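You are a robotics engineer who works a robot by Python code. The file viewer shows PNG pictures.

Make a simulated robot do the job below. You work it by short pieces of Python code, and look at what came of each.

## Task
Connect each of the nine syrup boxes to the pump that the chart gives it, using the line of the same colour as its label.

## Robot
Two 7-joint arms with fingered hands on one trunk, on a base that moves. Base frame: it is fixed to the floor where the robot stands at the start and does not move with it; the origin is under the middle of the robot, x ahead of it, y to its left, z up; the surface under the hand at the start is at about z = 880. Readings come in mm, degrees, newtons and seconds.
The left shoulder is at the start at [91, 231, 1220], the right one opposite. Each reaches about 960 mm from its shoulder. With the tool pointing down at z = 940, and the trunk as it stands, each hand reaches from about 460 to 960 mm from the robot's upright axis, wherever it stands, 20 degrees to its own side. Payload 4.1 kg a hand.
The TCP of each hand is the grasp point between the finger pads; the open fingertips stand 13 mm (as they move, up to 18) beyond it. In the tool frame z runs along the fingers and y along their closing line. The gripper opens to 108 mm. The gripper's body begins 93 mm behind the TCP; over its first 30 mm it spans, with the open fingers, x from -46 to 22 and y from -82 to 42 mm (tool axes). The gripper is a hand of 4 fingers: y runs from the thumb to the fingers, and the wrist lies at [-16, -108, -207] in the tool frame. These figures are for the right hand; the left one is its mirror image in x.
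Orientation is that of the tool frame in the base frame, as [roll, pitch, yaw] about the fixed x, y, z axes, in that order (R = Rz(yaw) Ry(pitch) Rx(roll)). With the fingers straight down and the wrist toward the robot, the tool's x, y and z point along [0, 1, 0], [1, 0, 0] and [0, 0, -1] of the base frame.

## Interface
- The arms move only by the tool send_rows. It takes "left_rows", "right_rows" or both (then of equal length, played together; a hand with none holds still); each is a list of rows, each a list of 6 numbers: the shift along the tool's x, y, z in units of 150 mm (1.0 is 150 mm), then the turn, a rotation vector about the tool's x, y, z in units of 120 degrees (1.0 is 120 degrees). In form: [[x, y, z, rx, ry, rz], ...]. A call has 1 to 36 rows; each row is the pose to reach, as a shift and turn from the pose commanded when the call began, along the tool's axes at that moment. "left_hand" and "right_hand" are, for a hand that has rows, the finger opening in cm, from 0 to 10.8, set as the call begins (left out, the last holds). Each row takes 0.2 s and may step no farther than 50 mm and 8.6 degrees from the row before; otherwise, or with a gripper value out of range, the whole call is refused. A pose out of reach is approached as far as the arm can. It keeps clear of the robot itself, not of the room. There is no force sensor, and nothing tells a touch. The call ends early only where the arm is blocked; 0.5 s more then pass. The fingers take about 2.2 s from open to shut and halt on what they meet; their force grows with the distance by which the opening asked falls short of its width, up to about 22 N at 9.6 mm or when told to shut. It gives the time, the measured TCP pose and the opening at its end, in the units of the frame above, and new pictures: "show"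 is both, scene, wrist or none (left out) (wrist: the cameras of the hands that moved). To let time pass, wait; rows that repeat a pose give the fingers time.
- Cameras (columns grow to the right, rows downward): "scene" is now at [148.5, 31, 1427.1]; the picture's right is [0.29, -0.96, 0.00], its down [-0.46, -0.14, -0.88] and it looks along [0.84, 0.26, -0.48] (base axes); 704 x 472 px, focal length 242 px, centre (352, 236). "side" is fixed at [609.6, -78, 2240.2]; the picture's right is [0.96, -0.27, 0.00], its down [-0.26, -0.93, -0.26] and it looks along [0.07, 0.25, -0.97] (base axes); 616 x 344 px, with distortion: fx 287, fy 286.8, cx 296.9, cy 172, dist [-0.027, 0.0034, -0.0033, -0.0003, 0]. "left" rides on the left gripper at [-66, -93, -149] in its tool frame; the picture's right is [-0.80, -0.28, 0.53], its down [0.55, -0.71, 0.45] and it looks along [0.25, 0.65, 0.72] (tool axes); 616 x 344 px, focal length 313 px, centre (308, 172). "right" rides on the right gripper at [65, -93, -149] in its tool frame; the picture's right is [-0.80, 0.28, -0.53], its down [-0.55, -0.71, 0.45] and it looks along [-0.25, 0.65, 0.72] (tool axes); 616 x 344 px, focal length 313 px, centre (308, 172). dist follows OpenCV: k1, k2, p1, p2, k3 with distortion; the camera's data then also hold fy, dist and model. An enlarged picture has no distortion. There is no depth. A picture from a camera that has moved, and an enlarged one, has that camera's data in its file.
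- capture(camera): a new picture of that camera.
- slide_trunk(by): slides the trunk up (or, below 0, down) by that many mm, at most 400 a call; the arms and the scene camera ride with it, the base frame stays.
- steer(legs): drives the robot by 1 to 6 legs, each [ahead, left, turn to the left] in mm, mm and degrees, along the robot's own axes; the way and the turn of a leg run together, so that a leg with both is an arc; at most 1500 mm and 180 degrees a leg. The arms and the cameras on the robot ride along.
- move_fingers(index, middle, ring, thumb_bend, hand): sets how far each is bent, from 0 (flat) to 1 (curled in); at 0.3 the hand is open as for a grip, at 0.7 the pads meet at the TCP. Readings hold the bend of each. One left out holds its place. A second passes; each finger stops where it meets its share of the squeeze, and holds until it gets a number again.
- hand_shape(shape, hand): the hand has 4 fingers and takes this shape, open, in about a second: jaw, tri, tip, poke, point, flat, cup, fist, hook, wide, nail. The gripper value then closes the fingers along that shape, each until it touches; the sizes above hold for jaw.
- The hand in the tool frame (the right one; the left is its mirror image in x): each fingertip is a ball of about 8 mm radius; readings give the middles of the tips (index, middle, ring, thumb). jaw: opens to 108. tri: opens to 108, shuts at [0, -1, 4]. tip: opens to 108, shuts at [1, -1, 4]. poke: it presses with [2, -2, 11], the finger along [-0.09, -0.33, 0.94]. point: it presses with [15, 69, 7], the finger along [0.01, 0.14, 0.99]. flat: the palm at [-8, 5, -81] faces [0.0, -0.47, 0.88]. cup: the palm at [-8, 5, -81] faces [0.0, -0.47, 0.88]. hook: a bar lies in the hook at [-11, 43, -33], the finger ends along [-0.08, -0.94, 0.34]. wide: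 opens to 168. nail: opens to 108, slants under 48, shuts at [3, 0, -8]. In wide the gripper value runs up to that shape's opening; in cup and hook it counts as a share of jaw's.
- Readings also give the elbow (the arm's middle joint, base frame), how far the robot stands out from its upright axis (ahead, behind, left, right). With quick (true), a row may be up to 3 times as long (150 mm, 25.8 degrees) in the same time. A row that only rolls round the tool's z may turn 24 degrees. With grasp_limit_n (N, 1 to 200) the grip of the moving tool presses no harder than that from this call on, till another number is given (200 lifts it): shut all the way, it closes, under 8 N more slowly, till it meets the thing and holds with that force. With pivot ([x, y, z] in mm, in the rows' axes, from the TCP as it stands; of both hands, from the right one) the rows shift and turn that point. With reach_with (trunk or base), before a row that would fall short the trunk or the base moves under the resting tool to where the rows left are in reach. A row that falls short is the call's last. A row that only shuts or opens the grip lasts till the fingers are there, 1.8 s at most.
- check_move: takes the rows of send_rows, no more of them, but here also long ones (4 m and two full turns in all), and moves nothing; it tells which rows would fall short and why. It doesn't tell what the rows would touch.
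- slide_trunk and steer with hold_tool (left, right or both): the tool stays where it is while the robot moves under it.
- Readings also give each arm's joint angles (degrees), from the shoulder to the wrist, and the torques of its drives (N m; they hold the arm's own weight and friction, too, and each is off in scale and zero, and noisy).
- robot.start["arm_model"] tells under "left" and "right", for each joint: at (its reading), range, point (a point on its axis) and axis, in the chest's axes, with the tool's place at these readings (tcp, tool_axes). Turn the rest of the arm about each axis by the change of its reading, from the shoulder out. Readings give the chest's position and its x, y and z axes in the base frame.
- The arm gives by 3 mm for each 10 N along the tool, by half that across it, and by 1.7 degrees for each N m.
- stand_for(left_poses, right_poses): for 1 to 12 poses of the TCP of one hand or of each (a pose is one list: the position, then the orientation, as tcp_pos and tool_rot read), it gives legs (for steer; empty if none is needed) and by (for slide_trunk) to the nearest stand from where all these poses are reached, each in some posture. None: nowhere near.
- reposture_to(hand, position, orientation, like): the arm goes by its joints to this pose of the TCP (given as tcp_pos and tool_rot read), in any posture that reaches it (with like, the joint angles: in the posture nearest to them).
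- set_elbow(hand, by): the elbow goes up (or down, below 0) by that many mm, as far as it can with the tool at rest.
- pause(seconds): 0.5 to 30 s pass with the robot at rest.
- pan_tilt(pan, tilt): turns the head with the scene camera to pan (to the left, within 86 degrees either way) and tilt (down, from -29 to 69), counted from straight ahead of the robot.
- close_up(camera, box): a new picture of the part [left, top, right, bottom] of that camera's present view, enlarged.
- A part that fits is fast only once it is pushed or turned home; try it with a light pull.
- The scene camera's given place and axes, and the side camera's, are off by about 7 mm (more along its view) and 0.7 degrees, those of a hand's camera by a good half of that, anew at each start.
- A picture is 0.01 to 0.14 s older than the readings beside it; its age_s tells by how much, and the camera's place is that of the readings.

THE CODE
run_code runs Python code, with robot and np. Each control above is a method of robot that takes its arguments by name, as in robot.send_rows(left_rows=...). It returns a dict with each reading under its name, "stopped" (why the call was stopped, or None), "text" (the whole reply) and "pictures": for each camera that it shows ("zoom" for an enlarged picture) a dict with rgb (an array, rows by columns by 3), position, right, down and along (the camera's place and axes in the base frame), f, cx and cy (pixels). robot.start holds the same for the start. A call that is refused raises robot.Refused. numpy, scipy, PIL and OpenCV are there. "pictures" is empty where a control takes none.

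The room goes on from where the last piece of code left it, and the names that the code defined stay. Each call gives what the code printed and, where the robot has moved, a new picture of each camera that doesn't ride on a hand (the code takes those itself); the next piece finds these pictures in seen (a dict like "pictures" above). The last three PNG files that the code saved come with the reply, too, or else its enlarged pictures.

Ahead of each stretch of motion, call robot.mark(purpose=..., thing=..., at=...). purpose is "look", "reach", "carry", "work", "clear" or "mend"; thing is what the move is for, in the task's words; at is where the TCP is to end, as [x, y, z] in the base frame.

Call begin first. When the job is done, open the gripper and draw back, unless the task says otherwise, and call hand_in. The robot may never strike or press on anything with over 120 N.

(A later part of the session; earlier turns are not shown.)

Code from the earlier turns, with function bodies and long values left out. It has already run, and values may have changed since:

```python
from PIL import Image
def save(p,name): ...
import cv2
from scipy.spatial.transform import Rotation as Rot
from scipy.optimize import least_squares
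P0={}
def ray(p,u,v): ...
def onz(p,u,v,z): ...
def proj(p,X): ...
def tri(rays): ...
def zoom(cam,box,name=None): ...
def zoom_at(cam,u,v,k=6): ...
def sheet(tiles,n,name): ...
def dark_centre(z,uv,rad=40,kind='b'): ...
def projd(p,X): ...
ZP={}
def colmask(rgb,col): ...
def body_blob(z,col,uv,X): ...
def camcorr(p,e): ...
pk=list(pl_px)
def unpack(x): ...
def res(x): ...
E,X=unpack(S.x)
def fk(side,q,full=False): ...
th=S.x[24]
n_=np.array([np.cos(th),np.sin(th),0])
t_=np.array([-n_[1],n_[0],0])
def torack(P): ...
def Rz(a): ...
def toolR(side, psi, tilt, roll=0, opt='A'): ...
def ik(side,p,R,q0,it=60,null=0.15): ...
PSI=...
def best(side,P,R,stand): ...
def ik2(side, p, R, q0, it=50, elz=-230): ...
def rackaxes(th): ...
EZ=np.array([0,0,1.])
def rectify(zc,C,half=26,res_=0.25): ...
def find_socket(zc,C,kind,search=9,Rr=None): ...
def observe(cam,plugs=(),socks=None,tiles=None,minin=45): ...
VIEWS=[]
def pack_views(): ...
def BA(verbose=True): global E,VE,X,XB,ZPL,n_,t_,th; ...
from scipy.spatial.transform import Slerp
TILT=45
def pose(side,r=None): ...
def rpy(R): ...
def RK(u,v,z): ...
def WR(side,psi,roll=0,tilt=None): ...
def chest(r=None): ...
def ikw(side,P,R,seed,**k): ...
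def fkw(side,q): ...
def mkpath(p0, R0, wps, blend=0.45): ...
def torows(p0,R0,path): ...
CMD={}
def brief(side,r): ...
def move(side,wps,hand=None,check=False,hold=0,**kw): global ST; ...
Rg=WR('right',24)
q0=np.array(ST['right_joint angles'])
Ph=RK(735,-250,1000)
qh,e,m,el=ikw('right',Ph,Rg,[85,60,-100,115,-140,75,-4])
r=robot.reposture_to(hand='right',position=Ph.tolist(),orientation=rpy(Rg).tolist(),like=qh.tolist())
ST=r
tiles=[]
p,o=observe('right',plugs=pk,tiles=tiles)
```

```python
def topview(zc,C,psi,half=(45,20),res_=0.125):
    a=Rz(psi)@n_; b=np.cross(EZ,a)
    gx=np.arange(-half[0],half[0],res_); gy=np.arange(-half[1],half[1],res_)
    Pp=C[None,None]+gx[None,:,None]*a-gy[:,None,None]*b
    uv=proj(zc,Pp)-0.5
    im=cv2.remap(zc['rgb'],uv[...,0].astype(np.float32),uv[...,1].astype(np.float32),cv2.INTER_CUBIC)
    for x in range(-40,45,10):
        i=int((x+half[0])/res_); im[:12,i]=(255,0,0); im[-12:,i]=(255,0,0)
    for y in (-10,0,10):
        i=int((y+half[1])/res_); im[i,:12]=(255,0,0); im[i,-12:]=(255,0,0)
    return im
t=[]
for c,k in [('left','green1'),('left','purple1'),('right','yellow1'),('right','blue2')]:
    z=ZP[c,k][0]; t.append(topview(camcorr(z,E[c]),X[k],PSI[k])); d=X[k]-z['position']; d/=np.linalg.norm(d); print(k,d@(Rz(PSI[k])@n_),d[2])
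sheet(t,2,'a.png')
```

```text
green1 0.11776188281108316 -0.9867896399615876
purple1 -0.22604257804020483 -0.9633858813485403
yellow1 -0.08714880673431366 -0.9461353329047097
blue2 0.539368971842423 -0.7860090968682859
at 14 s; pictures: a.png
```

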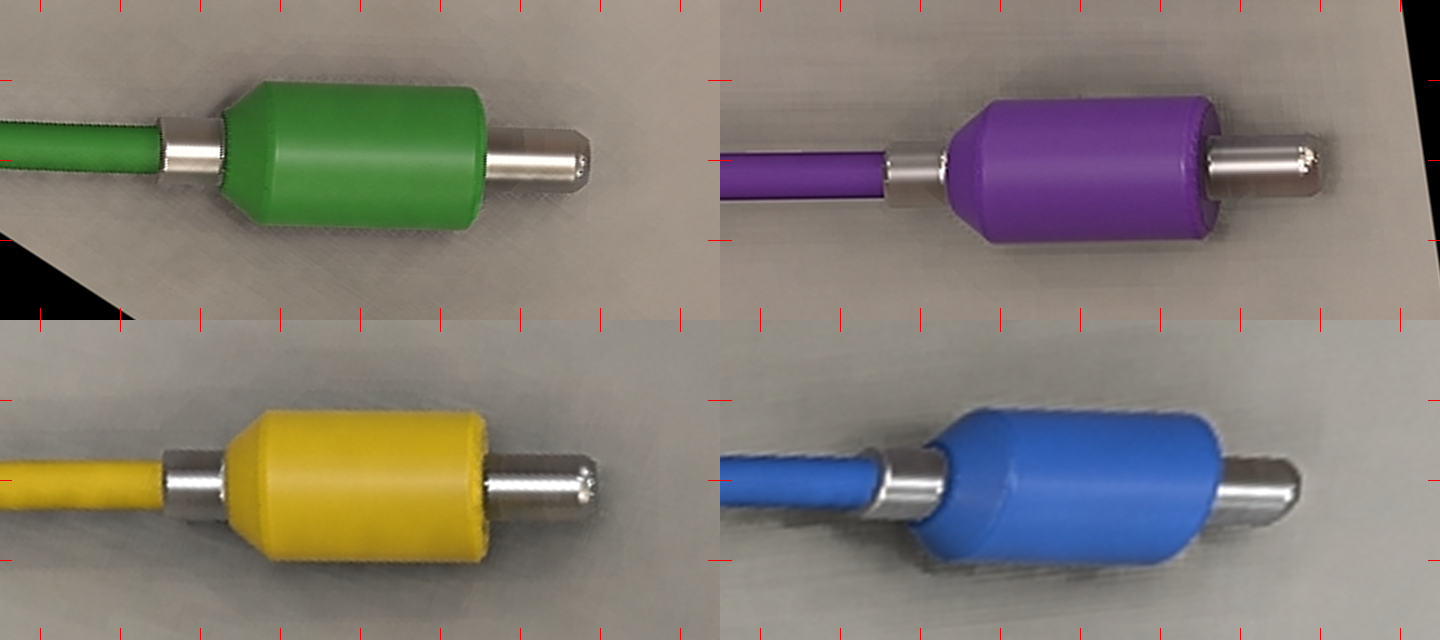

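```python
BODY=[(-17,4.8),(-12,9),(14,9),(15,8.1)]; TIP=[(15,4),(27.5,4),(29,2.7)]; FER=[(-25,4.2),(-17,4.2)]
_a=np.linspace(0,2*np.pi,48,endpoint=False)
def prof3(C,a,prof):
    b=np.cross(a,EZ); b/=np.linalg.norm(b); c=np.cross(a,b); ring=np.cos(_a)[:,None]*b+np.sin(_a)[:,None]*c
    return np.concatenate([C+a*s+ring*r for s,r in prof])
from scipy.spatial import ConvexHull
def hull(zc,C,a,prof): return ConvexHull(proj(zc,prof3(C,a,prof)))
def sdist(h,pts): return (pts@h.equations[:,:2].T+h.equations[:,2]).max(1)
def axis_of(psi,el): 
    p,e=np.radians(psi)+th,np.radians(el); return np.array([np.cos(p)*np.cos(e),np.sin(p)*np.cos(e),np.sin(e)])
def samples(h,step):
    V=h.points[h.vertices]; V2=np.vstack([V,V[:1]]); d=np.r_[0,np.cumsum(np.linalg.norm(np.diff(V2,axis=0),axis=1))]
    s=np.arange(0,d[-1],step); P=np.c_[np.interp(s,d,V2[:,0]),np.interp(s,d,V2[:,1])]
    N=h.equations[(P@h.equations[:,:2].T+h.equations[:,2]).argmax(1),:2]; return P,N
def bodyscore(rgb,col):
    f=cv2.GaussianBlur(rgb,(0,0),0.8).astype(np.float32)
    if col=='white': return np.clip((f.mean(2)-np.median(f.mean(2)))/40,0,1)
    return cv2.GaussianBlur(colmask(rgb,col).astype(np.float32),(0,0),0.8)
def edges(zc,C,a,col,win):
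    # measured edge points of body and tip along the model's normals
    sc=zc['f']/((C-zc['position'])@zc['along']); H,W=zc['rgb'].shape[:2]
    F=cv2.GaussianBlur(zc['rgb'],(0,0),max(0.7,0.13*sc)).astype(np.float32)
    hb,ht,hf=[hull(zc,C,a,p) for p in(BODY,TIP,FER)]; out=[]
    ds=np.arange(-win*sc-3,win*sc+3,0.5)
    M=None if col=='white' else cv2.GaussianBlur(colmask(zc['rgb'],col).astype(np.float32),(0,0),0.8)
    for nm,h,oth in(('b',hb,(ht,hf)),('t',ht,(hb,)),('f',hf,(hb,))):
        P,N=samples(h,max(0.8*sc,2)); ok=np.ones(len(P),bool)
        for o in oth: ok&=sdist(o,P)>0.8*sc
        if nm=='f':
            ax=proj(zc,C+a)-proj(zc,C); ax/=np.linalg.norm(ax); ok&=np.abs(N@ax)<0.3
        ok&=(P[:,0]>5)&(P[:,0]<W-5)&(P[:,1]>5)&(P[:,1]<H-5); P,N=P[ok],N[ok]
        if len(P)==0: out.append(np.zeros((0,2))); continue
        G=(P[:,None]+ds[None,:,None]*N[:,None]-0.5).astype(np.float32)
        pr=cv2.remap(F,G[...,0],G[...,1],cv2.INTER_LINEAR,borderMode=cv2.BORDER_REPLICATE)
        if nm=='b' and M is not None:
            g=-np.gradient(cv2.remap(M,G[...,0],G[...,1],cv2.INTER_LINEAR),axis=1); thr=0.08
        elif nm=='b':
            g=-np.gradient(pr.mean(2),axis=1); thr=1.5
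        else:
            g=np.abs(np.gradient(pr.mean(2),axis=1)); g=np.minimum(g,4+0.1*g); thr=1.2
        j=(g*np.exp(-0.5*(ds/(win*sc*0.9+1))**2)).argmax(1); s=g[np.arange(len(P)),j]
        out.append((P+ds[j][:,None]*N)[s>thr])
    return out,sc
def fitplug(views,col,C,psi,el=0,prior=None,wins=(3,1.5,0.8,0.5),fixz=None,name=None,use=(1,1,1)):
    x=np.r_[C,psi,el].astype(float); x0=x.copy()
    for wi,win in enumerate(wins):
        ED=[edges(z,x[:3],axis_of(*x[3:]),col,win) for z in views]
        def rs(y):
            a=axis_of(*y[3:]); r=[]
            for z,(e,sc) in zip(views,ED):
                for pts,pf,w,u in zip(e,(BODY,TIP,FER),(1,0.8,0.6),use):
                    if len(pts) and u and (pf is BODY or win<=1.5): r.append(w*sdist(hull(z,y[:3],a,pf),pts)/sc/(0.15+0.5/sc))
            r=np.concatenate(r) if r else np.zeros(0); c=max(1.0,win*1.5)
            r=np.sign(r)*c*np.sqrt(np.log1p((r/c)**2))*0.45
            pr=[(y[:3]-x0[:3])/8,(y[3:]-x0[3:])/15]
            if fixz is not None: pr.append([(y[2]-fixz)/0.3,y[4]/0.7])
            if prior is not None: pr.append(prior(y[:3],a))
            return np.concatenate([r]+pr)
        s=least_squares(rs,x,diff_step=None,x_scale=[1,1,1,3,3],max_nfev=25); x=s.x
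    sd=np.sqrt(np.diag(np.linalg.inv(s.jac.T@s.jac)))
    if name:
        T=[]
        for z,(e,sc) in zip(views,ED):
            c=proj(z,x[:3]+axis_of(*x[3:])*5); k=460/(90*sc)
            im=cv2.warpAffine(z['rgb'],np.array([[k,0,230-k*(c[0]-.5)],[0,k,230-k*(c[1]-.5)]]),(460,460),flags=cv2.INTER_CUBIC)
            for pf in(BODY,TIP,FER):
                h=hull(z,x[:3],axis_of(*x[3:]),pf); V=(h.points[h.vertices]-c)*k+230
                cv2.polylines(im,[np.round(V*8).astype(np.int32)],True,(0,255,255),1,cv2.LINE_AA,3)
            for pts in e:
                for q in (pts-c)*k+230: cv2.circle(im,(int(round(q[0])),int(round(q[1]))),1,(255,0,0),-1)
            T.append(im)
        sheet(T,min(len(T),3),name)
    return x[:3],x[3],x[4],sd
def look(cam,P,span=110):
    p=robot.capture(camera=cam)['pictures'][cam]; pc=camcorr(p,E[cam]); dep=(P-pc['position'])@pc['along']
    H=p['rgb'].shape[0]; k=np.clip(H/(span*p['f']/dep),1.01,6)
    return camcorr(zoom_at(cam,*projd(pc,P),k=k),E[cam])
for k,nm in(('white1','a.png'),('white2','b.png')):
    v=[look('right',X[k],70),look('side',X[k])]
    C,ps,el,sd=fitplug(v[:1],'white',X[k],PSI[k],fixz=ZPL,name=nm); print(k,torack(C),torack(X[k]),ps,el,sd)
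```

```text
white1 [ 811.127 -223.959  887.316] [ 812.076 -224.004  887.413] 23.583664097843943 -0.3534254358398904 [0.237 0.115 0.293 0.358 0.598]
white2 [ 828.559 -282.992  887.323] [ 829.862 -283.575  887.413] 16.12037880819065 -0.4802530839081436 [0.282 0.113 0.294 0.438 0.601]
at 16 s; pictures: a.png, b.png
```

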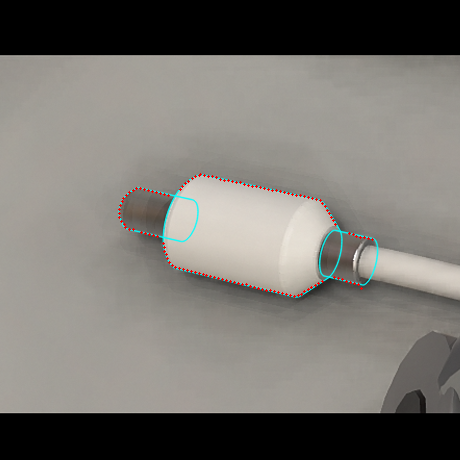

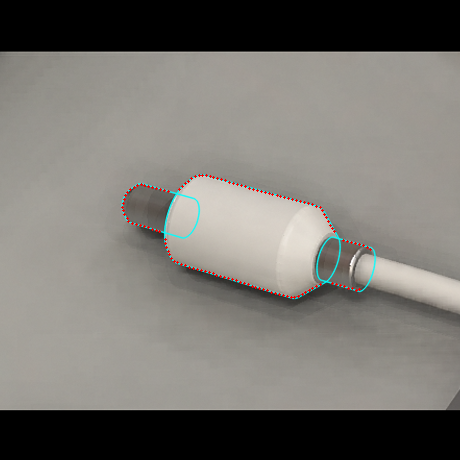

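```python
PINCH={'right':np.array([0.5,-0.5,6.0]),'left':np.array([-0.5,-0.5,6.0])}
C,ps,el,sd=fitplug([look('right',X['white1'],70)],'white',X['white1'],23.6,fixz=ZPL)
Rg=WR('right',ps); a=axis_of(ps,0)
G=C+EZ*1.0-Rg@PINCH['right']
Pp=G+EZ*26-a*10
move('right',[(Pp+EZ*35-a*20,Rg,35),(Pp,Rg,20)],check=True)
r=move('right',[(Pp+EZ*35-a*20,Rg,30),(Pp,Rg,15)],hand=3.2)
print(r['right_fingertips'])
tiles=[]
p,o=observe('right',plugs=pk,tiles=tiles); print([(k,round(float(r_),2),int(i)) for k,z,uv,r_,i in o]); save(p,'a.png')
zoom('right',[205,150,410,265+0],'b.png');
```

```text
5 every row is in reach
right fingertips at the last pose, as now bent (base frame): [[872.0, -35.0, 916.0], [795.0, -15.0, 947.0], [780.0, -24.0, 941.0], [788.0, 54.0, 912.0]]
right t 19.8 rack [ 798.2 -229.3  917.5] open 38.4 q [78, 65, -91, 117, -153, 79, -12] elbow [ 504. -464. 1226.] stopped None
   meas-cmd [ 0.2  1.  -0.7] [-0.01  0.12  0.28]
[[1.5, 22.3, 4.8], [-9.7, -3.4, -51.8], [-28.0, -7.1, -59.8], [-2.2, -29.1, 2.9]]
[('p7', 14.25, 70), ('p8', 14.19, 70), ('p9', 14.28, 72), ('orange1', 0.0, 0), ('orange2', 0.0, 0), ('blue1', 0.0, 0), ('blue2', 0.0, 0)]
at 20 s; pictures: scene, side, a.png, b.png
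```

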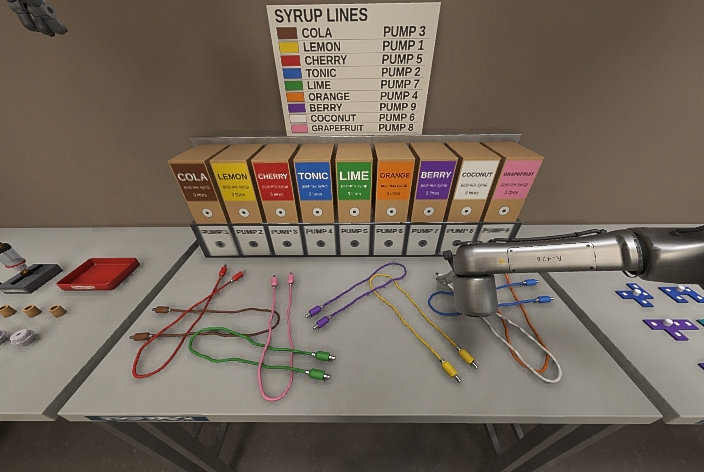

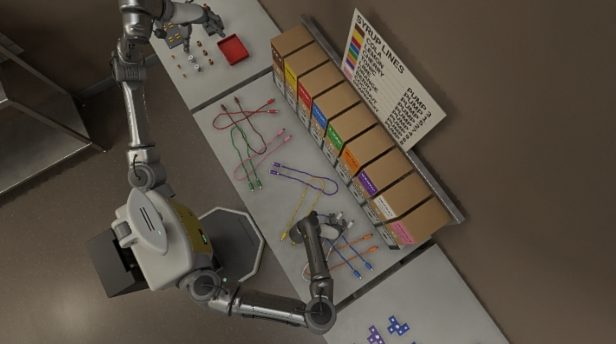

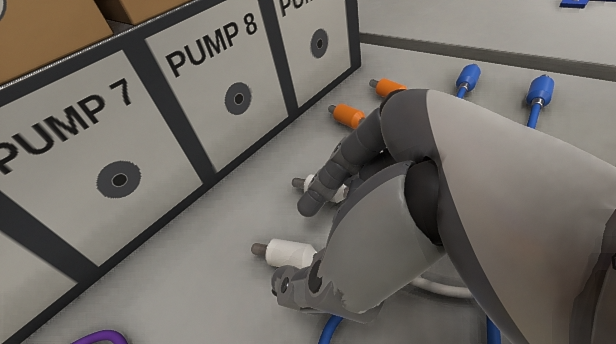

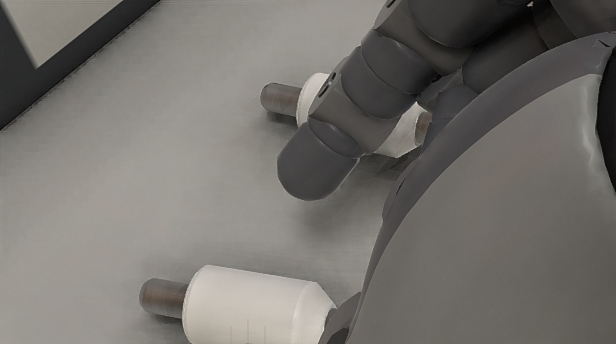

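```python
r=robot.capture(camera='right'); print([k for k in r.keys()]); print(r['text'])
VIEWS.append(('right',[x for x in o if x[0] in('p7','p8','p9','blue1','blue2')]))
BA()
v=look('right',C,80)
C2,ps2,el2,sd=fitplug([v],'white',C,ps,fixz=ZPL,name='a.png'); print(torack(C2),ps2,el2,sd)
C3,ps3,el3,sd=fitplug([v],'white',C,ps); print(torack(C3),ps3,el3,sd)
```

```text
['stopped', 'text', 'taken', 'pictures']
taken
scene [-0.855 -8.779 -6.029  0.328 -1.012  0.164] [1.36 1.6  1.99 0.1  0.1  0.07]
side [-1.626 -3.541  1.534  0.186 -0.08  -0.168] [3.55 3.39 2.19 0.15 0.16 0.13]
left [ 0.138 -2.329  5.783  0.278  0.219 -0.325] [1.34 1.29 2.05 0.11 0.09 0.09]
right [ 2.567 -0.327  0.439 -0.248  0.4   -0.503] [1.05 0.92 2.19 0.08 0.08 0.09]
th 16.77705436662254 d,l0,pitch,zb,zp,dp,zpl [ 925.379   42.17   112.097 1056.341  936.279   -1.239  888.051] [1.606 1.493 0.157 1.882 1.956 0.213 1.996]
rms 0.5388817622007558
[[ 0.19 -0.29 -0.15 -0.01 -0.    0.02]
 [-0.05 -0.1   0.02  0.   -0.   -0.  ]
 [ 0.31 -0.06  0.19  0.02  0.03 -0.03]
 [ 0.16 -0.4  -0.19  0.04  0.03 -0.06]
 [-0.22  0.1   0.1   0.02 -0.01 -0.01]
 [-0.29 -0.14 -0.03 -0.   -0.02  0.  ]
 [-0.31  0.27  0.37 -0.06 -0.    0.03]
 [ 0.69 -0.32 -0.3   0.01  0.03 -0.01]
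 [-0.26  0.41  0.14 -0.01 -0.03  0.01]]
[ 809.471 -223.973  887.976] 23.505351497339017 -0.1883445812691327 [0.266 0.126 0.293 0.5   0.629]
[ 818.485 -227.91   875.456] 27.018485610956773 2.0497879804125754 [1.242 0.281 1.812 1.23  2.208]
at 20 s; pictures: a.png
```

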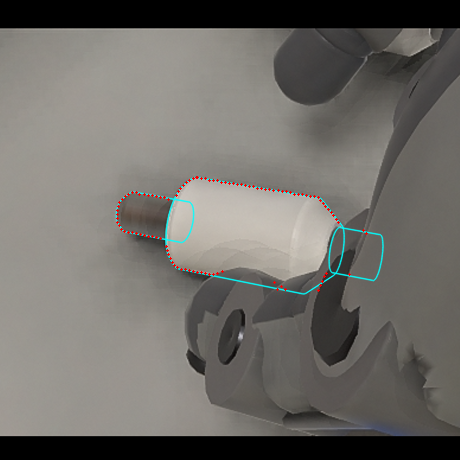

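```python
r=robot.pause(seconds=0.5); ST=r; brief('right',r); print(r['right_fingertips'])
def tipoverlay(side,name,span=80):
    p,R=pose(side); F=np.array(ST[side+'_fingertips'])
    z=look(side,p+R@F[0]*0.5,span); im=z['rgb'].copy()
    for f in F[[0,3]]:
        Pw=p+R@f; uv=proj(z,Pw); rad=8*z['f']/np.linalg.norm(Pw-z['position'])
        cv2.circle(im,tuple(int(round(v*8)) for v in uv-0.5),int(rad*8),(0,255,0),1,cv2.LINE_AA,3)
    Image.fromarray(cv2.resize(im,None,fx=2,fy=2)).save(name); return z
z=tipoverlay('right','a.png',70)
p,R=pose('right'); print(R.T@(z['position']-p))
```

```text
right t 20.3 rack [ 798.2 -229.2  917.6] open 33.3 q [78, 65, -91, 117, -153, 79, -12] elbow [ 504. -464. 1226.] stopped None
   meas-cmd [ 0.2  1.  -0.6] [-0.01  0.12  0.28]
[[1.5, 22.3, 4.8], [-9.7, -3.4, -51.8], [-28.0, -7.1, -59.8], [-0.8, -23.5, 2.8]]
[  63.134  -92.788 -149.739]
at 20 s; pictures: scene, side, a.png
```

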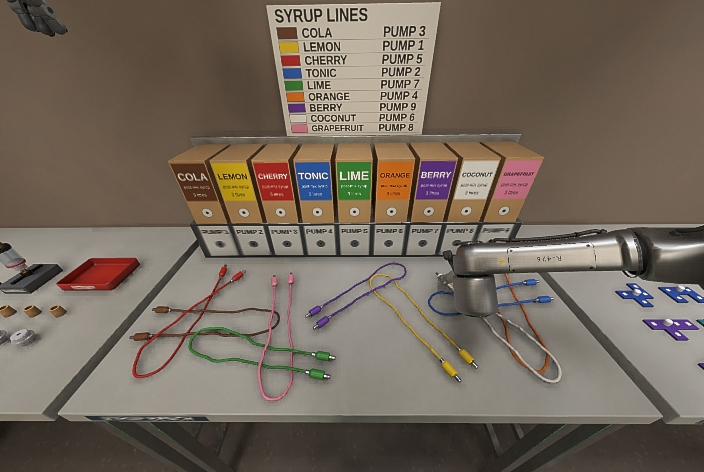

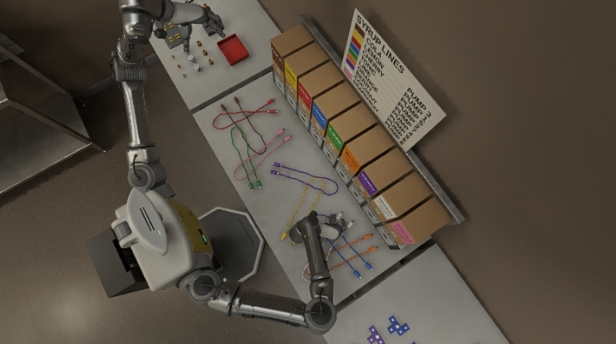

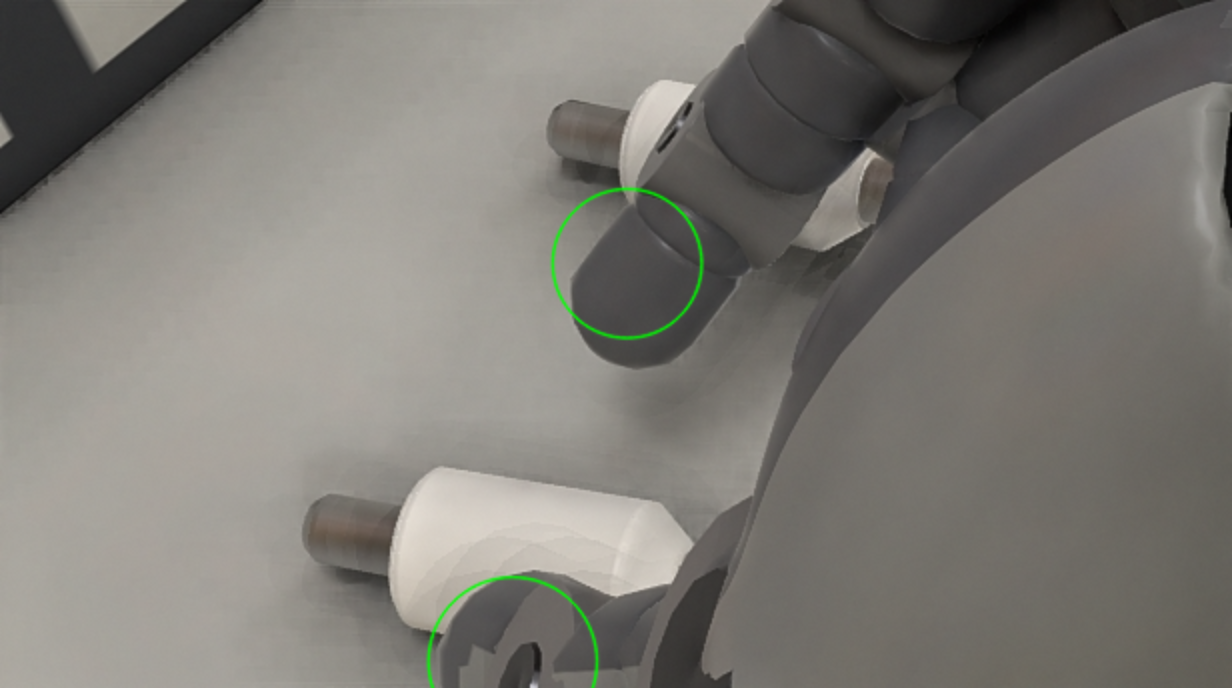

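```python
PINCH={'right':np.array([0.5,-0.6,3.9]),'left':np.array([-0.5,-0.6,3.9])}
C=(C+C2)/2; C[2]=ZPL
p,R=pose('right'); bias=p-CMD['right'][0]
G=C+EZ*1.2-Rg@PINCH['right']-bias*0.7
r=move('right',[(G+EZ*8-a*1.5,Rg,12),(G,Rg,8)])
save(robot.capture(camera='right')['pictures']['right'],'a.png')
def grip(side,cm,n=1,**kw):
    global ST
    r=robot.send_rows(**{side+'_rows':[[0]*6]*n,side+'_hand':cm},**kw); ST=r; brief(side,r); print('   tips',r[side+'_fingertips'][0],r[side+'_fingertips'][3]); return r
r=grip('right',0.5)
z=tipoverlay('right','b.png',80)
```

```text
right t 21.4 rack [ 807.5 -225.   894.2] open 34.4 q [75, 62, -92, 114, -156, 78, -11] elbow [ 515. -453. 1211.] stopped None
   meas-cmd [-0.   1.4  2.1] [ 0.29 -0.02  0.12]
right t 22.7 rack [ 806.9 -225.2  892.8] open 16.0 q [75, 62, -92, 114, -156, 78, -11] elbow [ 515. -453. 1211.] stopped None
   meas-cmd [-0.6  1.1  0.7] [ 0.24 -0.06  0.15]
   tips [0.7, 12.5, 3.0] [0.0, -15.1, 1.9]
at 23 s; pictures: scene, side, a.png, b.png
```

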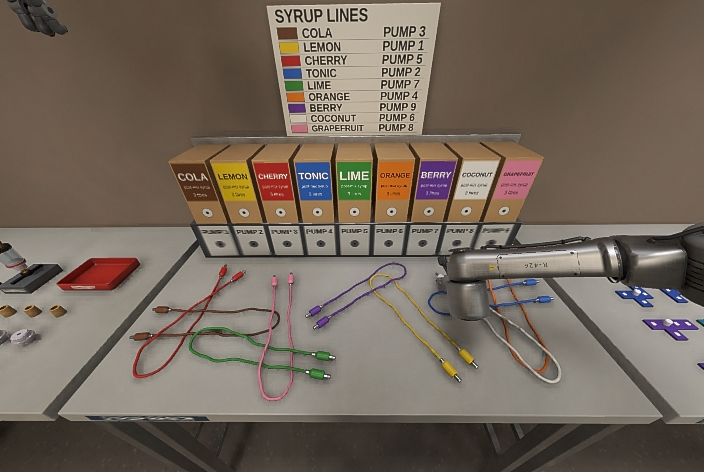

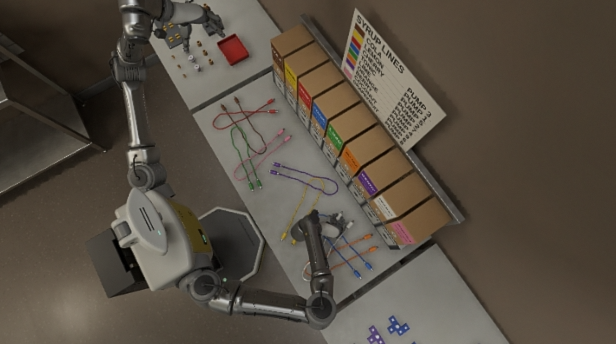

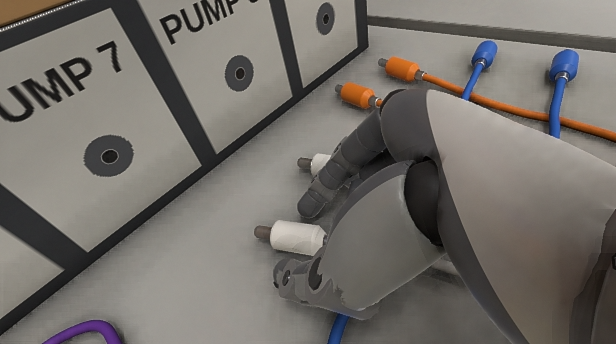

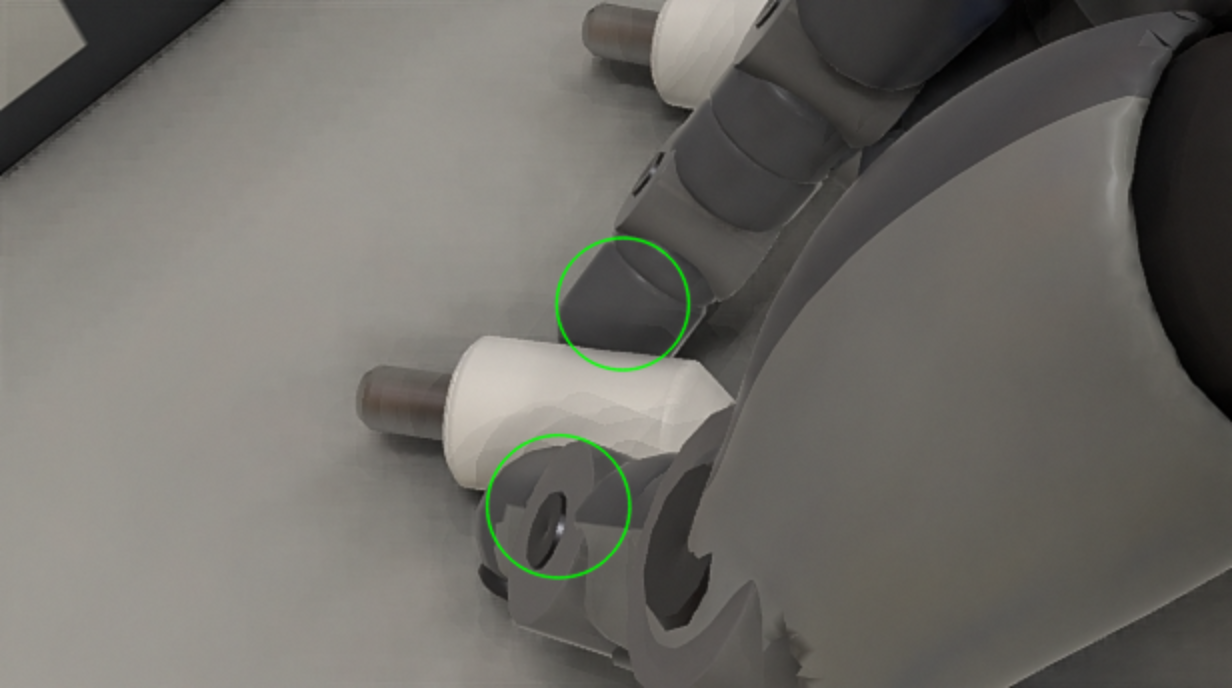

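```python
_obs=observe
def find_socket2(zc,k,search=6):
    return find_socket(zc,X[k],k[0],search=search)
o=[];tiles=[]
for k in [a_+str(i) for a_ in 'bp' for i in range(1,10)]:
    p_=P0['side']; pc=camcorr(p_,E['side']); z=zoom_at('side',*projd(pc,X[k])); f=find_socket(camcorr(z,E['side']),X[k],k[0])
    if f is not None:
        print(k,f['c'].round(1),round(f['r'],1),f['inl'],end=' | ')
        im=f['im'].copy(); cv2.circle(im,tuple(int(v) for v in (f['c']*4+120.5)),int(f['r']*4),(0,255,0),1); tiles.append(cv2.resize(im,(120,120)))
        o.append((k,{a_:b for a_,b in z.items() if a_!='rgb'},f['uv'],f['r'],f['inl']))
sheet(tiles,9,'a.png'); oside=o
Cg,psg,elg,sd=fitplug([look('right',C,80)],'white',C,ps,fixz=889,name='b.png'); p,R=pose('right')
HELD={'right':(R.T@(Cg-p),R.T@axis_of(psg,elg))}; print(); print(torack(Cg),psg,HELD)
def align(a,b):
    v=np.cross(a,b); s=np.linalg.norm(v); return Rot.from_rotvec(v/s*np.arctan2(s,a@b)).as_matrix() if s>1e-9 else np.eye(3)
def prepose(side,k,gap,roll):
    c,a_=HELD[side]; R=WR(side,0,roll); R=align(R@a_,n_)@R
    return X[k]-n_*(29+gap)-R@c,R
Pi,Ri=prepose('right','p6',15,10)
p0,R0=CMD['right']
wps=[(p0+EZ*45,R0,20),(Pi-n_*35-t_*20+EZ*8,Ri,35),(Pi,Ri,15)]
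move('right',wps,check=True)
robot.mark(purpose='carry',thing='white line plug to pump 6',at=(Pi+n_*29).round().tolist())
r=move('right',wps); print(r['right_fingertips'])
save(robot.capture(camera='right')['pictures']['right'],'c.png')
```

```text
b1 [-1.4  1. ] 16.3 30 | b2 [-2.   1.9] 16.1 28 | b3 [-0.9  1.2] 16.5 32 | b4 [-1.2  0.7] 16.8 35 | b5 [-0.4  0.5] 16.3 38 | b6 [-0.3  1.2] 16.5 33 | b7 [-0.1  1.3] 16.2 45 | b8 [0.2 0.8] 16.3 42 | b9 [0.8 1. ] 16.4 39 | p1 [-1.2  0.4] 14.0 44 | p2 [-0.9  0.4] 14.1 44 | p3 [-0.2 -0.3] 14.2 48 | p4 [-0.4 -0.1] 14.1 51 | p5 [-0.3 -0.3] 14.1 51 | p6 [-0.1 -0.1] 14.1 52 | p7 [0.1 0.1] 14.0 60 | p8 [0. 0.] 14.0 58 | p9 [ 0.3 -0.3] 14.0 56 | 
[ 807.23  -221.713  888.924] 24.715880888662518 {'right': (array([-1.578, -3.073,  3.923]), array([ 0.703, -0.017,  0.711]))}
10 every row is in reach
right fingertips at the last pose, as now bent (base frame): [[868.0, 172.0, 936.0], [814.0, 166.0, 978.0], [796.0, 163.0, 971.0], [860.0, 197.0, 941.0]]
right t 27.7 rack [878.6 -72.4 939.5] open 17.0 q [82, 34, -80, 85, -138, 98, -3] elbow [ 604. -284. 1190.] stopped None
   meas-cmd [ 0.2  1.2 -0.1] [-0.39 -0.03  0.22]
[[0.4, 12.7, 3.8], [-8.6, -2.9, -65.0], [-27.2, -3.6, -71.7], [-0.1, -15.2, 3.2]]
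at 28 s; pictures: scene, side, a.png, b.png, c.png
```

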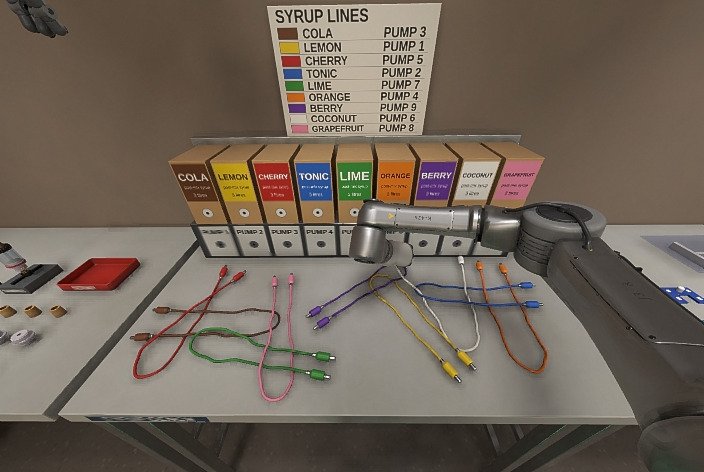

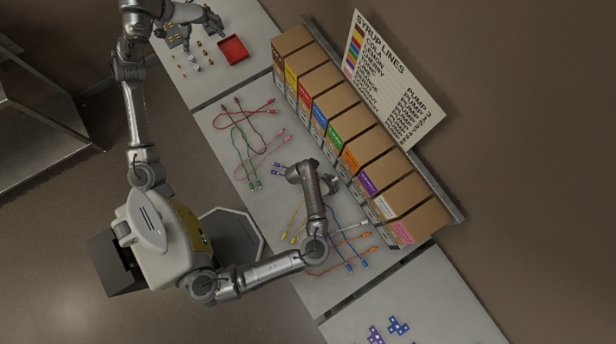

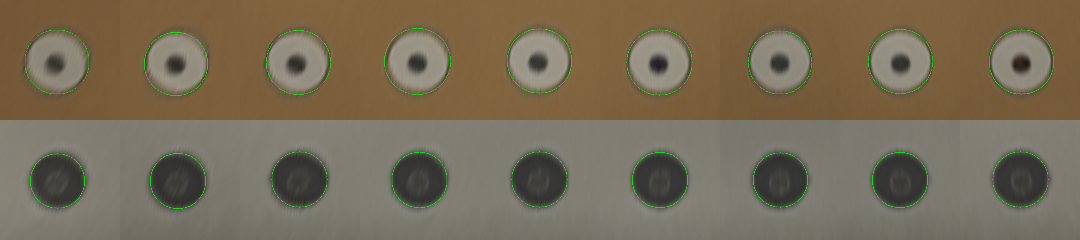

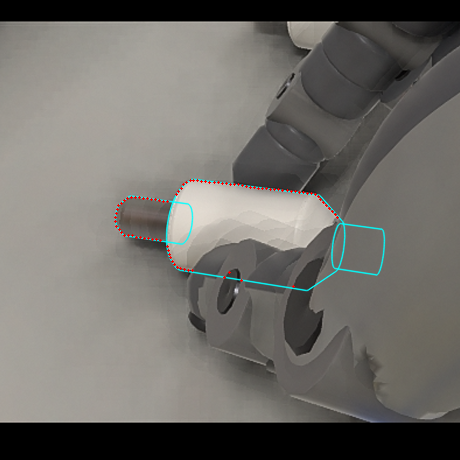

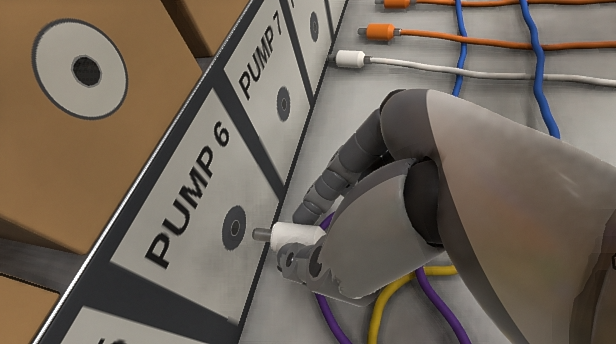

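```python
tiles=[]
p_,o=observe('right',tiles=tiles); print([(k,round(float(r_),2),int(i)) for k,z,uv,r_,i in o]); VIEWS.append(('right',o))
VIEWS.append(('side',[x for x in oside if x[0][0]=='p']))
BA()
def anchor(zc,k):
    f=find_socket(zc,X[k],k[0],search=6)
    if f is None: print('no socket'); return zc,None
    d0=X[k]-zc['position']; d1=f['P']-zc['position']; A=align(d1/np.linalg.norm(d1),d0/np.linalg.norm(d0))
    q=dict(zc)
    for a_ in('right','down','along'): q[a_]=A@zc[a_]
    print('  socket',k,'off',f['c'].round(2),'r',round(f['r'],2),'inl',f['inl']); return q,f
p,R=pose('right'); c,a_=HELD['right']; Cw=p+R@c
v1,f1=anchor(look('right',Cw+n_*18,100),'p6'); v2,f2=anchor(look('side',Cw+n_*18),'p6')
Cf,psf,elf,sd=fitplug([v1,v2],'white',Cw,0,0,name='a.png')
print('tip-socket',torack(Cf+axis_of(psf,elf)*29-X['p6']),psf,elf,sd,'in tool',R.T@(Cf-p))
save(v1,'b.png')
```

```text
[('b6', 15.93, 72), ('p6', 14.34, 69), ('p7', 14.38, 71), ('p8', 14.3, 68)]
scene [-1.367 -8.608 -6.959  0.349 -1.049  0.14 ] [1.32 1.57 1.81 0.1  0.09 0.07]
side [-1.448 -5.01   2.592  0.14  -0.142 -0.192] [3.3  2.95 2.   0.12 0.15 0.11]
left [ 0.083 -1.415  4.686  0.261  0.19  -0.358] [1.31 1.12 1.87 0.11 0.08 0.08]
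right [ 1.855  0.12  -0.914 -0.213  0.405 -0.519] [0.9  0.81 1.94 0.07 0.08 0.09]
th 16.82271402227391 d,l0,pitch,zb,zp,dp,zpl [ 924.093   42.465  112.01  1057.251  937.295   -1.204  889.098] [1.228 1.454 0.134 1.75  1.798 0.193 1.829]
rms 0.5278711407782012
[[ 0.19 -0.33 -0.09 -0.   -0.    0.02]
 [-0.06 -0.08 -0.29  0.01 -0.01 -0.01]
 [ 0.37 -0.08  0.19  0.02  0.03 -0.03]
 [ 0.19 -0.38 -0.03  0.04  0.03 -0.06]
 [-0.24  0.15  0.03  0.01 -0.01 -0.01]
 [-0.36 -0.05 -0.06 -0.   -0.02  0.  ]
 [-0.36  0.23  0.44 -0.05 -0.01  0.02]
 [ 0.99 -0.22 -0.43 -0.01  0.03 -0.01]
 [-0.01  0.48  0.04 -0.01 -0.02  0.02]
 [-0.5  -0.09 -0.04  0.01 -0.   -0.  ]
 [ 0.01 -0.05  0.32 -0.    0.    0.  ]]
  socket p6 off [0.19 0.96] r 14.17 inl 70
  socket p6 off [-0.05  0.43] r 13.94 inl 54
tip-socket [-12.748   0.797  -3.168] 2.963105399293421 4.156975788354168 [0.246 0.128 0.412 0.538 1.388] in tool [-3.676 -1.595  7.434]
at 28 s; pictures: a.png, b.png
```

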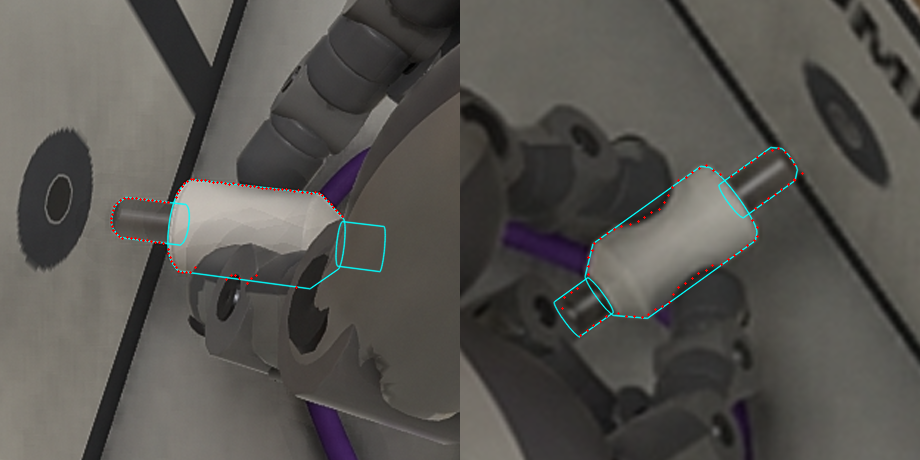

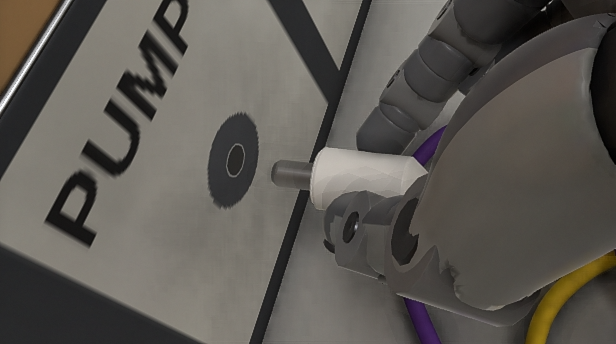

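```python
def find_hole(zc,C,kind):
    im,g=rectify(zc,C,half=10,res_=0.1); G=cv2.GaussianBlur(im.astype(np.float32).mean(2),(0,0),1.2)
    ang=np.linspace(0,2*np.pi,60,endpoint=False); cs,sn=np.cos(ang),np.sin(ang); c=np.zeros(2); rs=np.arange(2.5,7,0.05)
    for it in range(3):
        pr=cv2.remap(G,((c[0]+rs[None]*cs[:,None])/0.1+100).astype(np.float32),((c[1]+rs[None]*sn[:,None])/0.1+100).astype(np.float32),cv2.INTER_LINEAR)
        gr=np.gradient(pr,axis=1); j=(pr if kind=='p' else gr).argmax(1); ok=(j>1)&(j<len(rs)-2)&(pr.max(1)-pr[:,0]>10)
        if ok.sum()<15: return None
        Q=(c+rs[j][:,None]*np.c_[cs,sn])[ok]
        s_=least_squares(lambda x:np.hypot(*(Q-x[:2]).T)-x[2],[*c,4.7],loss='cauchy',f_scale=0.15); c=s_.x[:2]
    return dict(c=c,r=s_.x[2],inl=(np.abs(s_.fun)<0.3).sum(),im=im)
h=find_hole(v1,X['p6'],'p'); print(h['c'],h['r'],h['inl'])
T=[cv2.resize(h['im'],(400,400)),cv2.resize(rectify(v2,X['p6'],half=10,res_=0.1)[0],(400,400))]
zb_,fb=anchor(look('right',X['b6'],80),'b6'); h=find_hole(zb_,X['b6'],'b'); print(h['c'],h['r'],h['inl']); T.append(cv2.resize(h['im'],(400,400))); sheet(T,3,'a.png')
for use in[(1,1,1),(0,1,1),(1,0,0)]:
    Cf,psf,elf,sd=fitplug([v1,v2],'white',Cw,0,0,use=use)
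    print(use,'tip-socket',torack(Cf+axis_of(psf,elf)*29-X['p6']),psf,elf,sd,'in tool',R.T@(Cf-p))
for v in(v1,v2):
    d=Cw-v['position']; print(torack(d/np.linalg.norm(d)))
    Cf,psf,elf,sd=fitplug([v],'white',Cw,0,0,fixz=X['p6'][2]); print('single',torack(Cf+axis_of(psf,elf)*29-X['p6']),psf,elf)
print(torack(Cw+R@a_*29-X['p6']))
```

```text
[0.172 0.629] 4.832335089350335 60
  socket b6 off [0.47 0.46] r 15.73 inl 72
[0.14  0.087] 4.525019062305444 60
(1, 1, 1) tip-socket [-12.748   0.797  -3.168] 2.963105399293421 4.156975788354168 [0.246 0.128 0.412 0.538 1.388] in tool [-3.676 -1.595  7.434]
(0, 1, 1) tip-socket [-12.522   0.51   -4.223] 0.17775033839224705 -6.863138223866064 [0.654 0.408 1.215 1.01  2.87 ] in tool [-0.444 -3.456  4.641]
(1, 0, 0) tip-socket [-12.827   0.728  -3.352] 2.6918965636340517 3.4443982964542075 [0.284 0.143 0.457 1.071 2.806] in tool [-3.639 -1.688  7.242]
[ 0.331 -0.343 -0.879]
single [-14.876   1.914   0.021] 0.5356027581637176 0.10448264521944084
[ 0.235  0.13  -0.963]
single [-13.959   0.2     0.004] 3.085590584908426 0.017571994655198424
[-13.627   0.199  -1.155]
at 28 s; pictures: a.png
```

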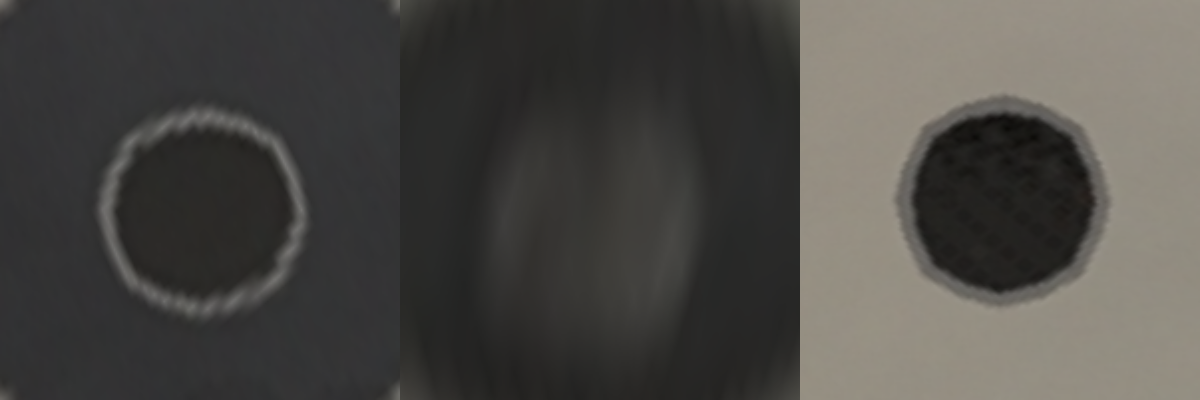

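```python
robot.mark(purpose='work',thing='push the white plug into pump 6',at=(Pi+n_*27).round().tolist())
p0,R0=CMD['right']; p,R=pose('right')
tipw=X['p6']+RK(-13,0.9,-2.5)
dR=Rz(-1.5)
def shifted(p0,R0,piv,dR,d): return piv+dR@(p0-piv)+d,dR@R0
Pa,Ra=shifted(p0,R0,tipw,dR,RK(8,-0.9,2.5))
r=move('right',[(Pa,Ra,5),(Pa+n_*9,Ra,3)]); print(r['right_fingertips'])
p,R=pose('right'); Cw=X['p6']-n_*25
v1=look('right',Cw+n_*18,80); v2=look('side',Cw+n_*18)
Cf,psf,elf,sd=fitplug([v1,v2],'white',Cw,0,0,name='a.png',use=(1,0,1))
print('tip-socket',torack(Cf+axis_of(psf,elf)*29-X['p6']),psf,elf,sd,'in tool',R.T@(Cf-p)); save(v1,'b.png')
```

```text
right t 29.4 rack [895.7 -73.6 941.9] open 14.4 q [82, 32, -80, 80, -138, 97, -4] elbow [ 605. -275. 1192.] stopped None
   meas-cmd [ 0.5  0.8 -0.2] [-0.19  0.19 -0.07]
[[0.6, 11.1, 4.3], [-8.6, -2.9, -65.0], [-26.5, -3.7, -70.8], [0.6, -11.3, 2.4]]
tip-socket [ 3.944  1.132 -1.745] 3.8913693019777753 6.833595355571415 [0.32  0.177 0.539 1.162 2.828] in tool [-5.652 -1.596  8.806]
at 29 s; pictures: scene, side, a.png, b.png
```

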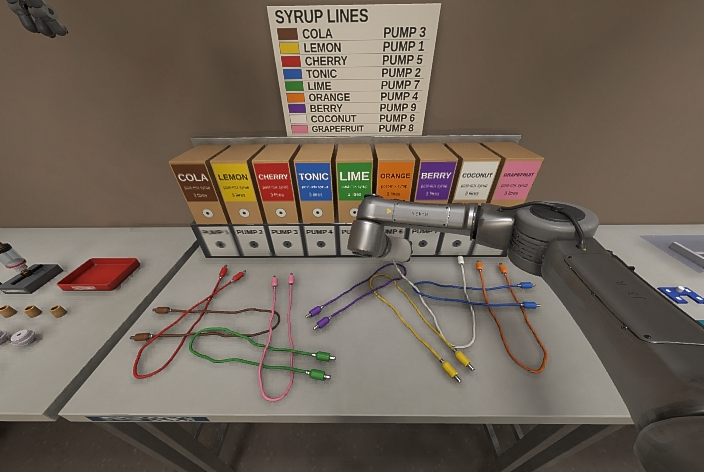

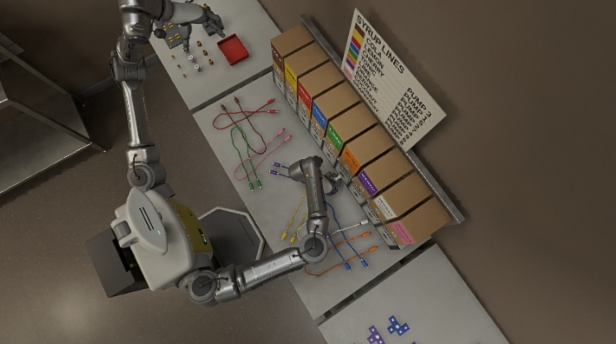

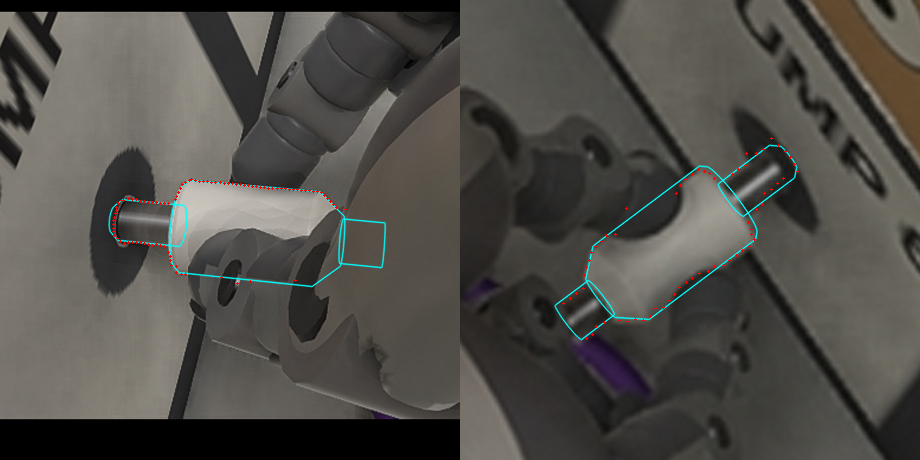

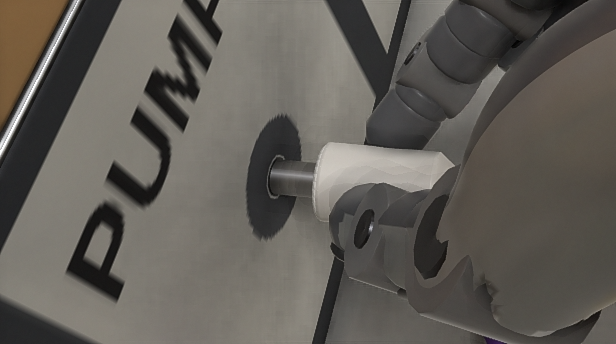

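```python
p0,R0=CMD['right']
r=move('right',[(p0+n_*12.5-EZ*1.0,R0,3)]); print(r['right_fingertips'])
p,R=pose('right'); Cw=X['p6']-n_*16
v1=look('right',Cw+n_*8,80); v2=look('side',Cw+n_*18)
Cf,psf,elf,sd=fitplug([v1,v2],'white',Cw,0,0,name='a.png',use=(1,0,1))
print('tip-socket',torack(Cf+axis_of(psf,elf)*29-X['p6']),psf,elf,sd,'in tool',R.T@(Cf-p)); save(v1,'b.png')
```

```text
right t 31.9 rack [900.1 -73.7 941.9] open 13.6 q [82, 32, -80, 78, -138, 96, -5] elbow [ 606. -271. 1191.] stopped None
   meas-cmd [-7.6  0.7  0.8] [-0.14  0.4  -0.1 ]
[[1.3, 12.9, 3.0], [-8.6, -2.9, -65.0], [-26.5, -3.7, -70.8], [1.0, -11.2, 2.1]]
tip-socket [6.866 1.224 1.792] 1.9980970833640253 4.271509739731956 [0.339 0.179 0.552 1.208 2.941] in tool [-3.591 -3.427  4.397]
at 32 s; pictures: scene, side, a.png, b.png
```

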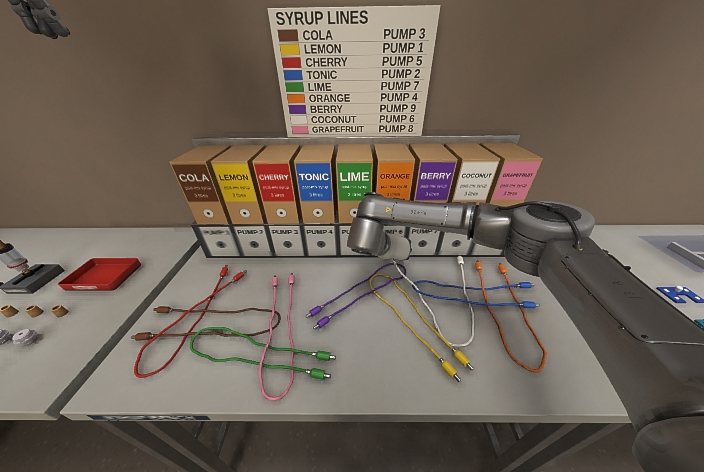

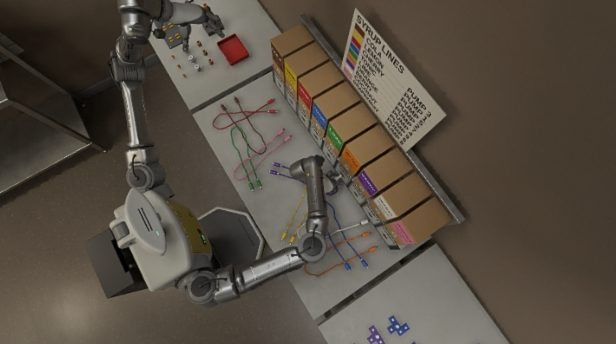

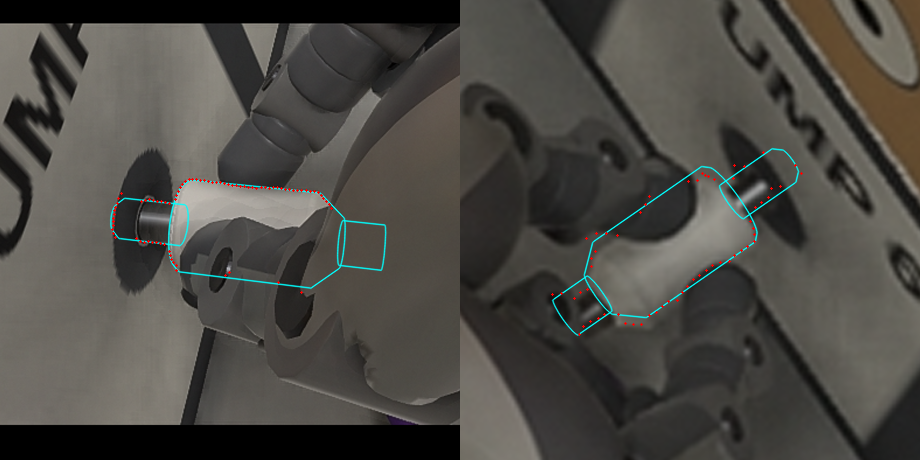

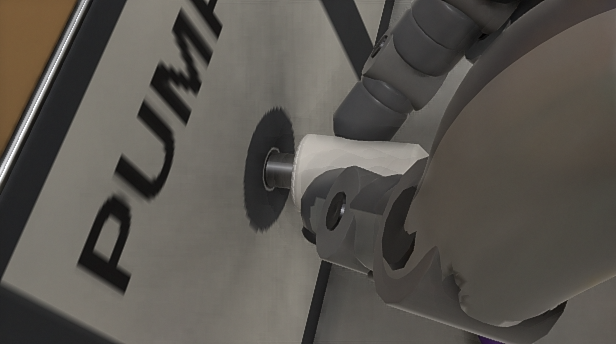

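```python
print(ST['right_joint torques'],ST['chest position'],ST['robot x, y, heading'])
p0,R0=CMD['right']
r=move('right',[(p0-EZ*4.0,R0,1.4)]); print(r['right_fingertips'],r['right_joint torques'],r['chest position'])
p,R=pose('right'); Cw=X['p6']-n_*19
v1=look('right',Cw+n_*8,80); v2=look('side',Cw+n_*18)
Cf,psf,elf,sd=fitplug([v1,v2],'white',Cw,0,0,name='a.png',use=(1,0,1),wins=(4,3,1.5,.8,.5))
print('tip-socket',torack(Cf+axis_of(psf,elf)*29-X['p6']),psf,elf,sd,'in tool',R.T@(Cf-p)); save(v1,'b.png')
```

```text
[30.33, 9.31, 10.93, -3.96, -3.38, -2.0, 0.18] [125.4, 79.9, 1195.4] [125.9, 82.8, 16.6]
right t 33.2 rack [900.8 -73.3 940.5] open 14.4 q [82, 32, -80, 78, -138, 96, -5] elbow [ 608. -272. 1192.] stopped None
   meas-cmd [-6.9  1.   3.4] [-0.11  0.1  -0.1 ]
[[1.3, 12.9, 3.0], [-8.6, -2.9, -65.0], [-26.5, -3.7, -70.8], [0.7, -11.8, 1.1]] [26.42, 7.93, 9.08, -3.52, -2.37, -2.15, -0.05] [124.4, 79.5, 1196.4]
tip-socket [8.567 1.653 0.58 ] 1.8146657063820741 6.687549617395368 [0.316 0.173 0.53  1.296 3.096] in tool [-3.593 -3.521  5.895]
at 33 s; pictures: scene, side, a.png, b.png
```

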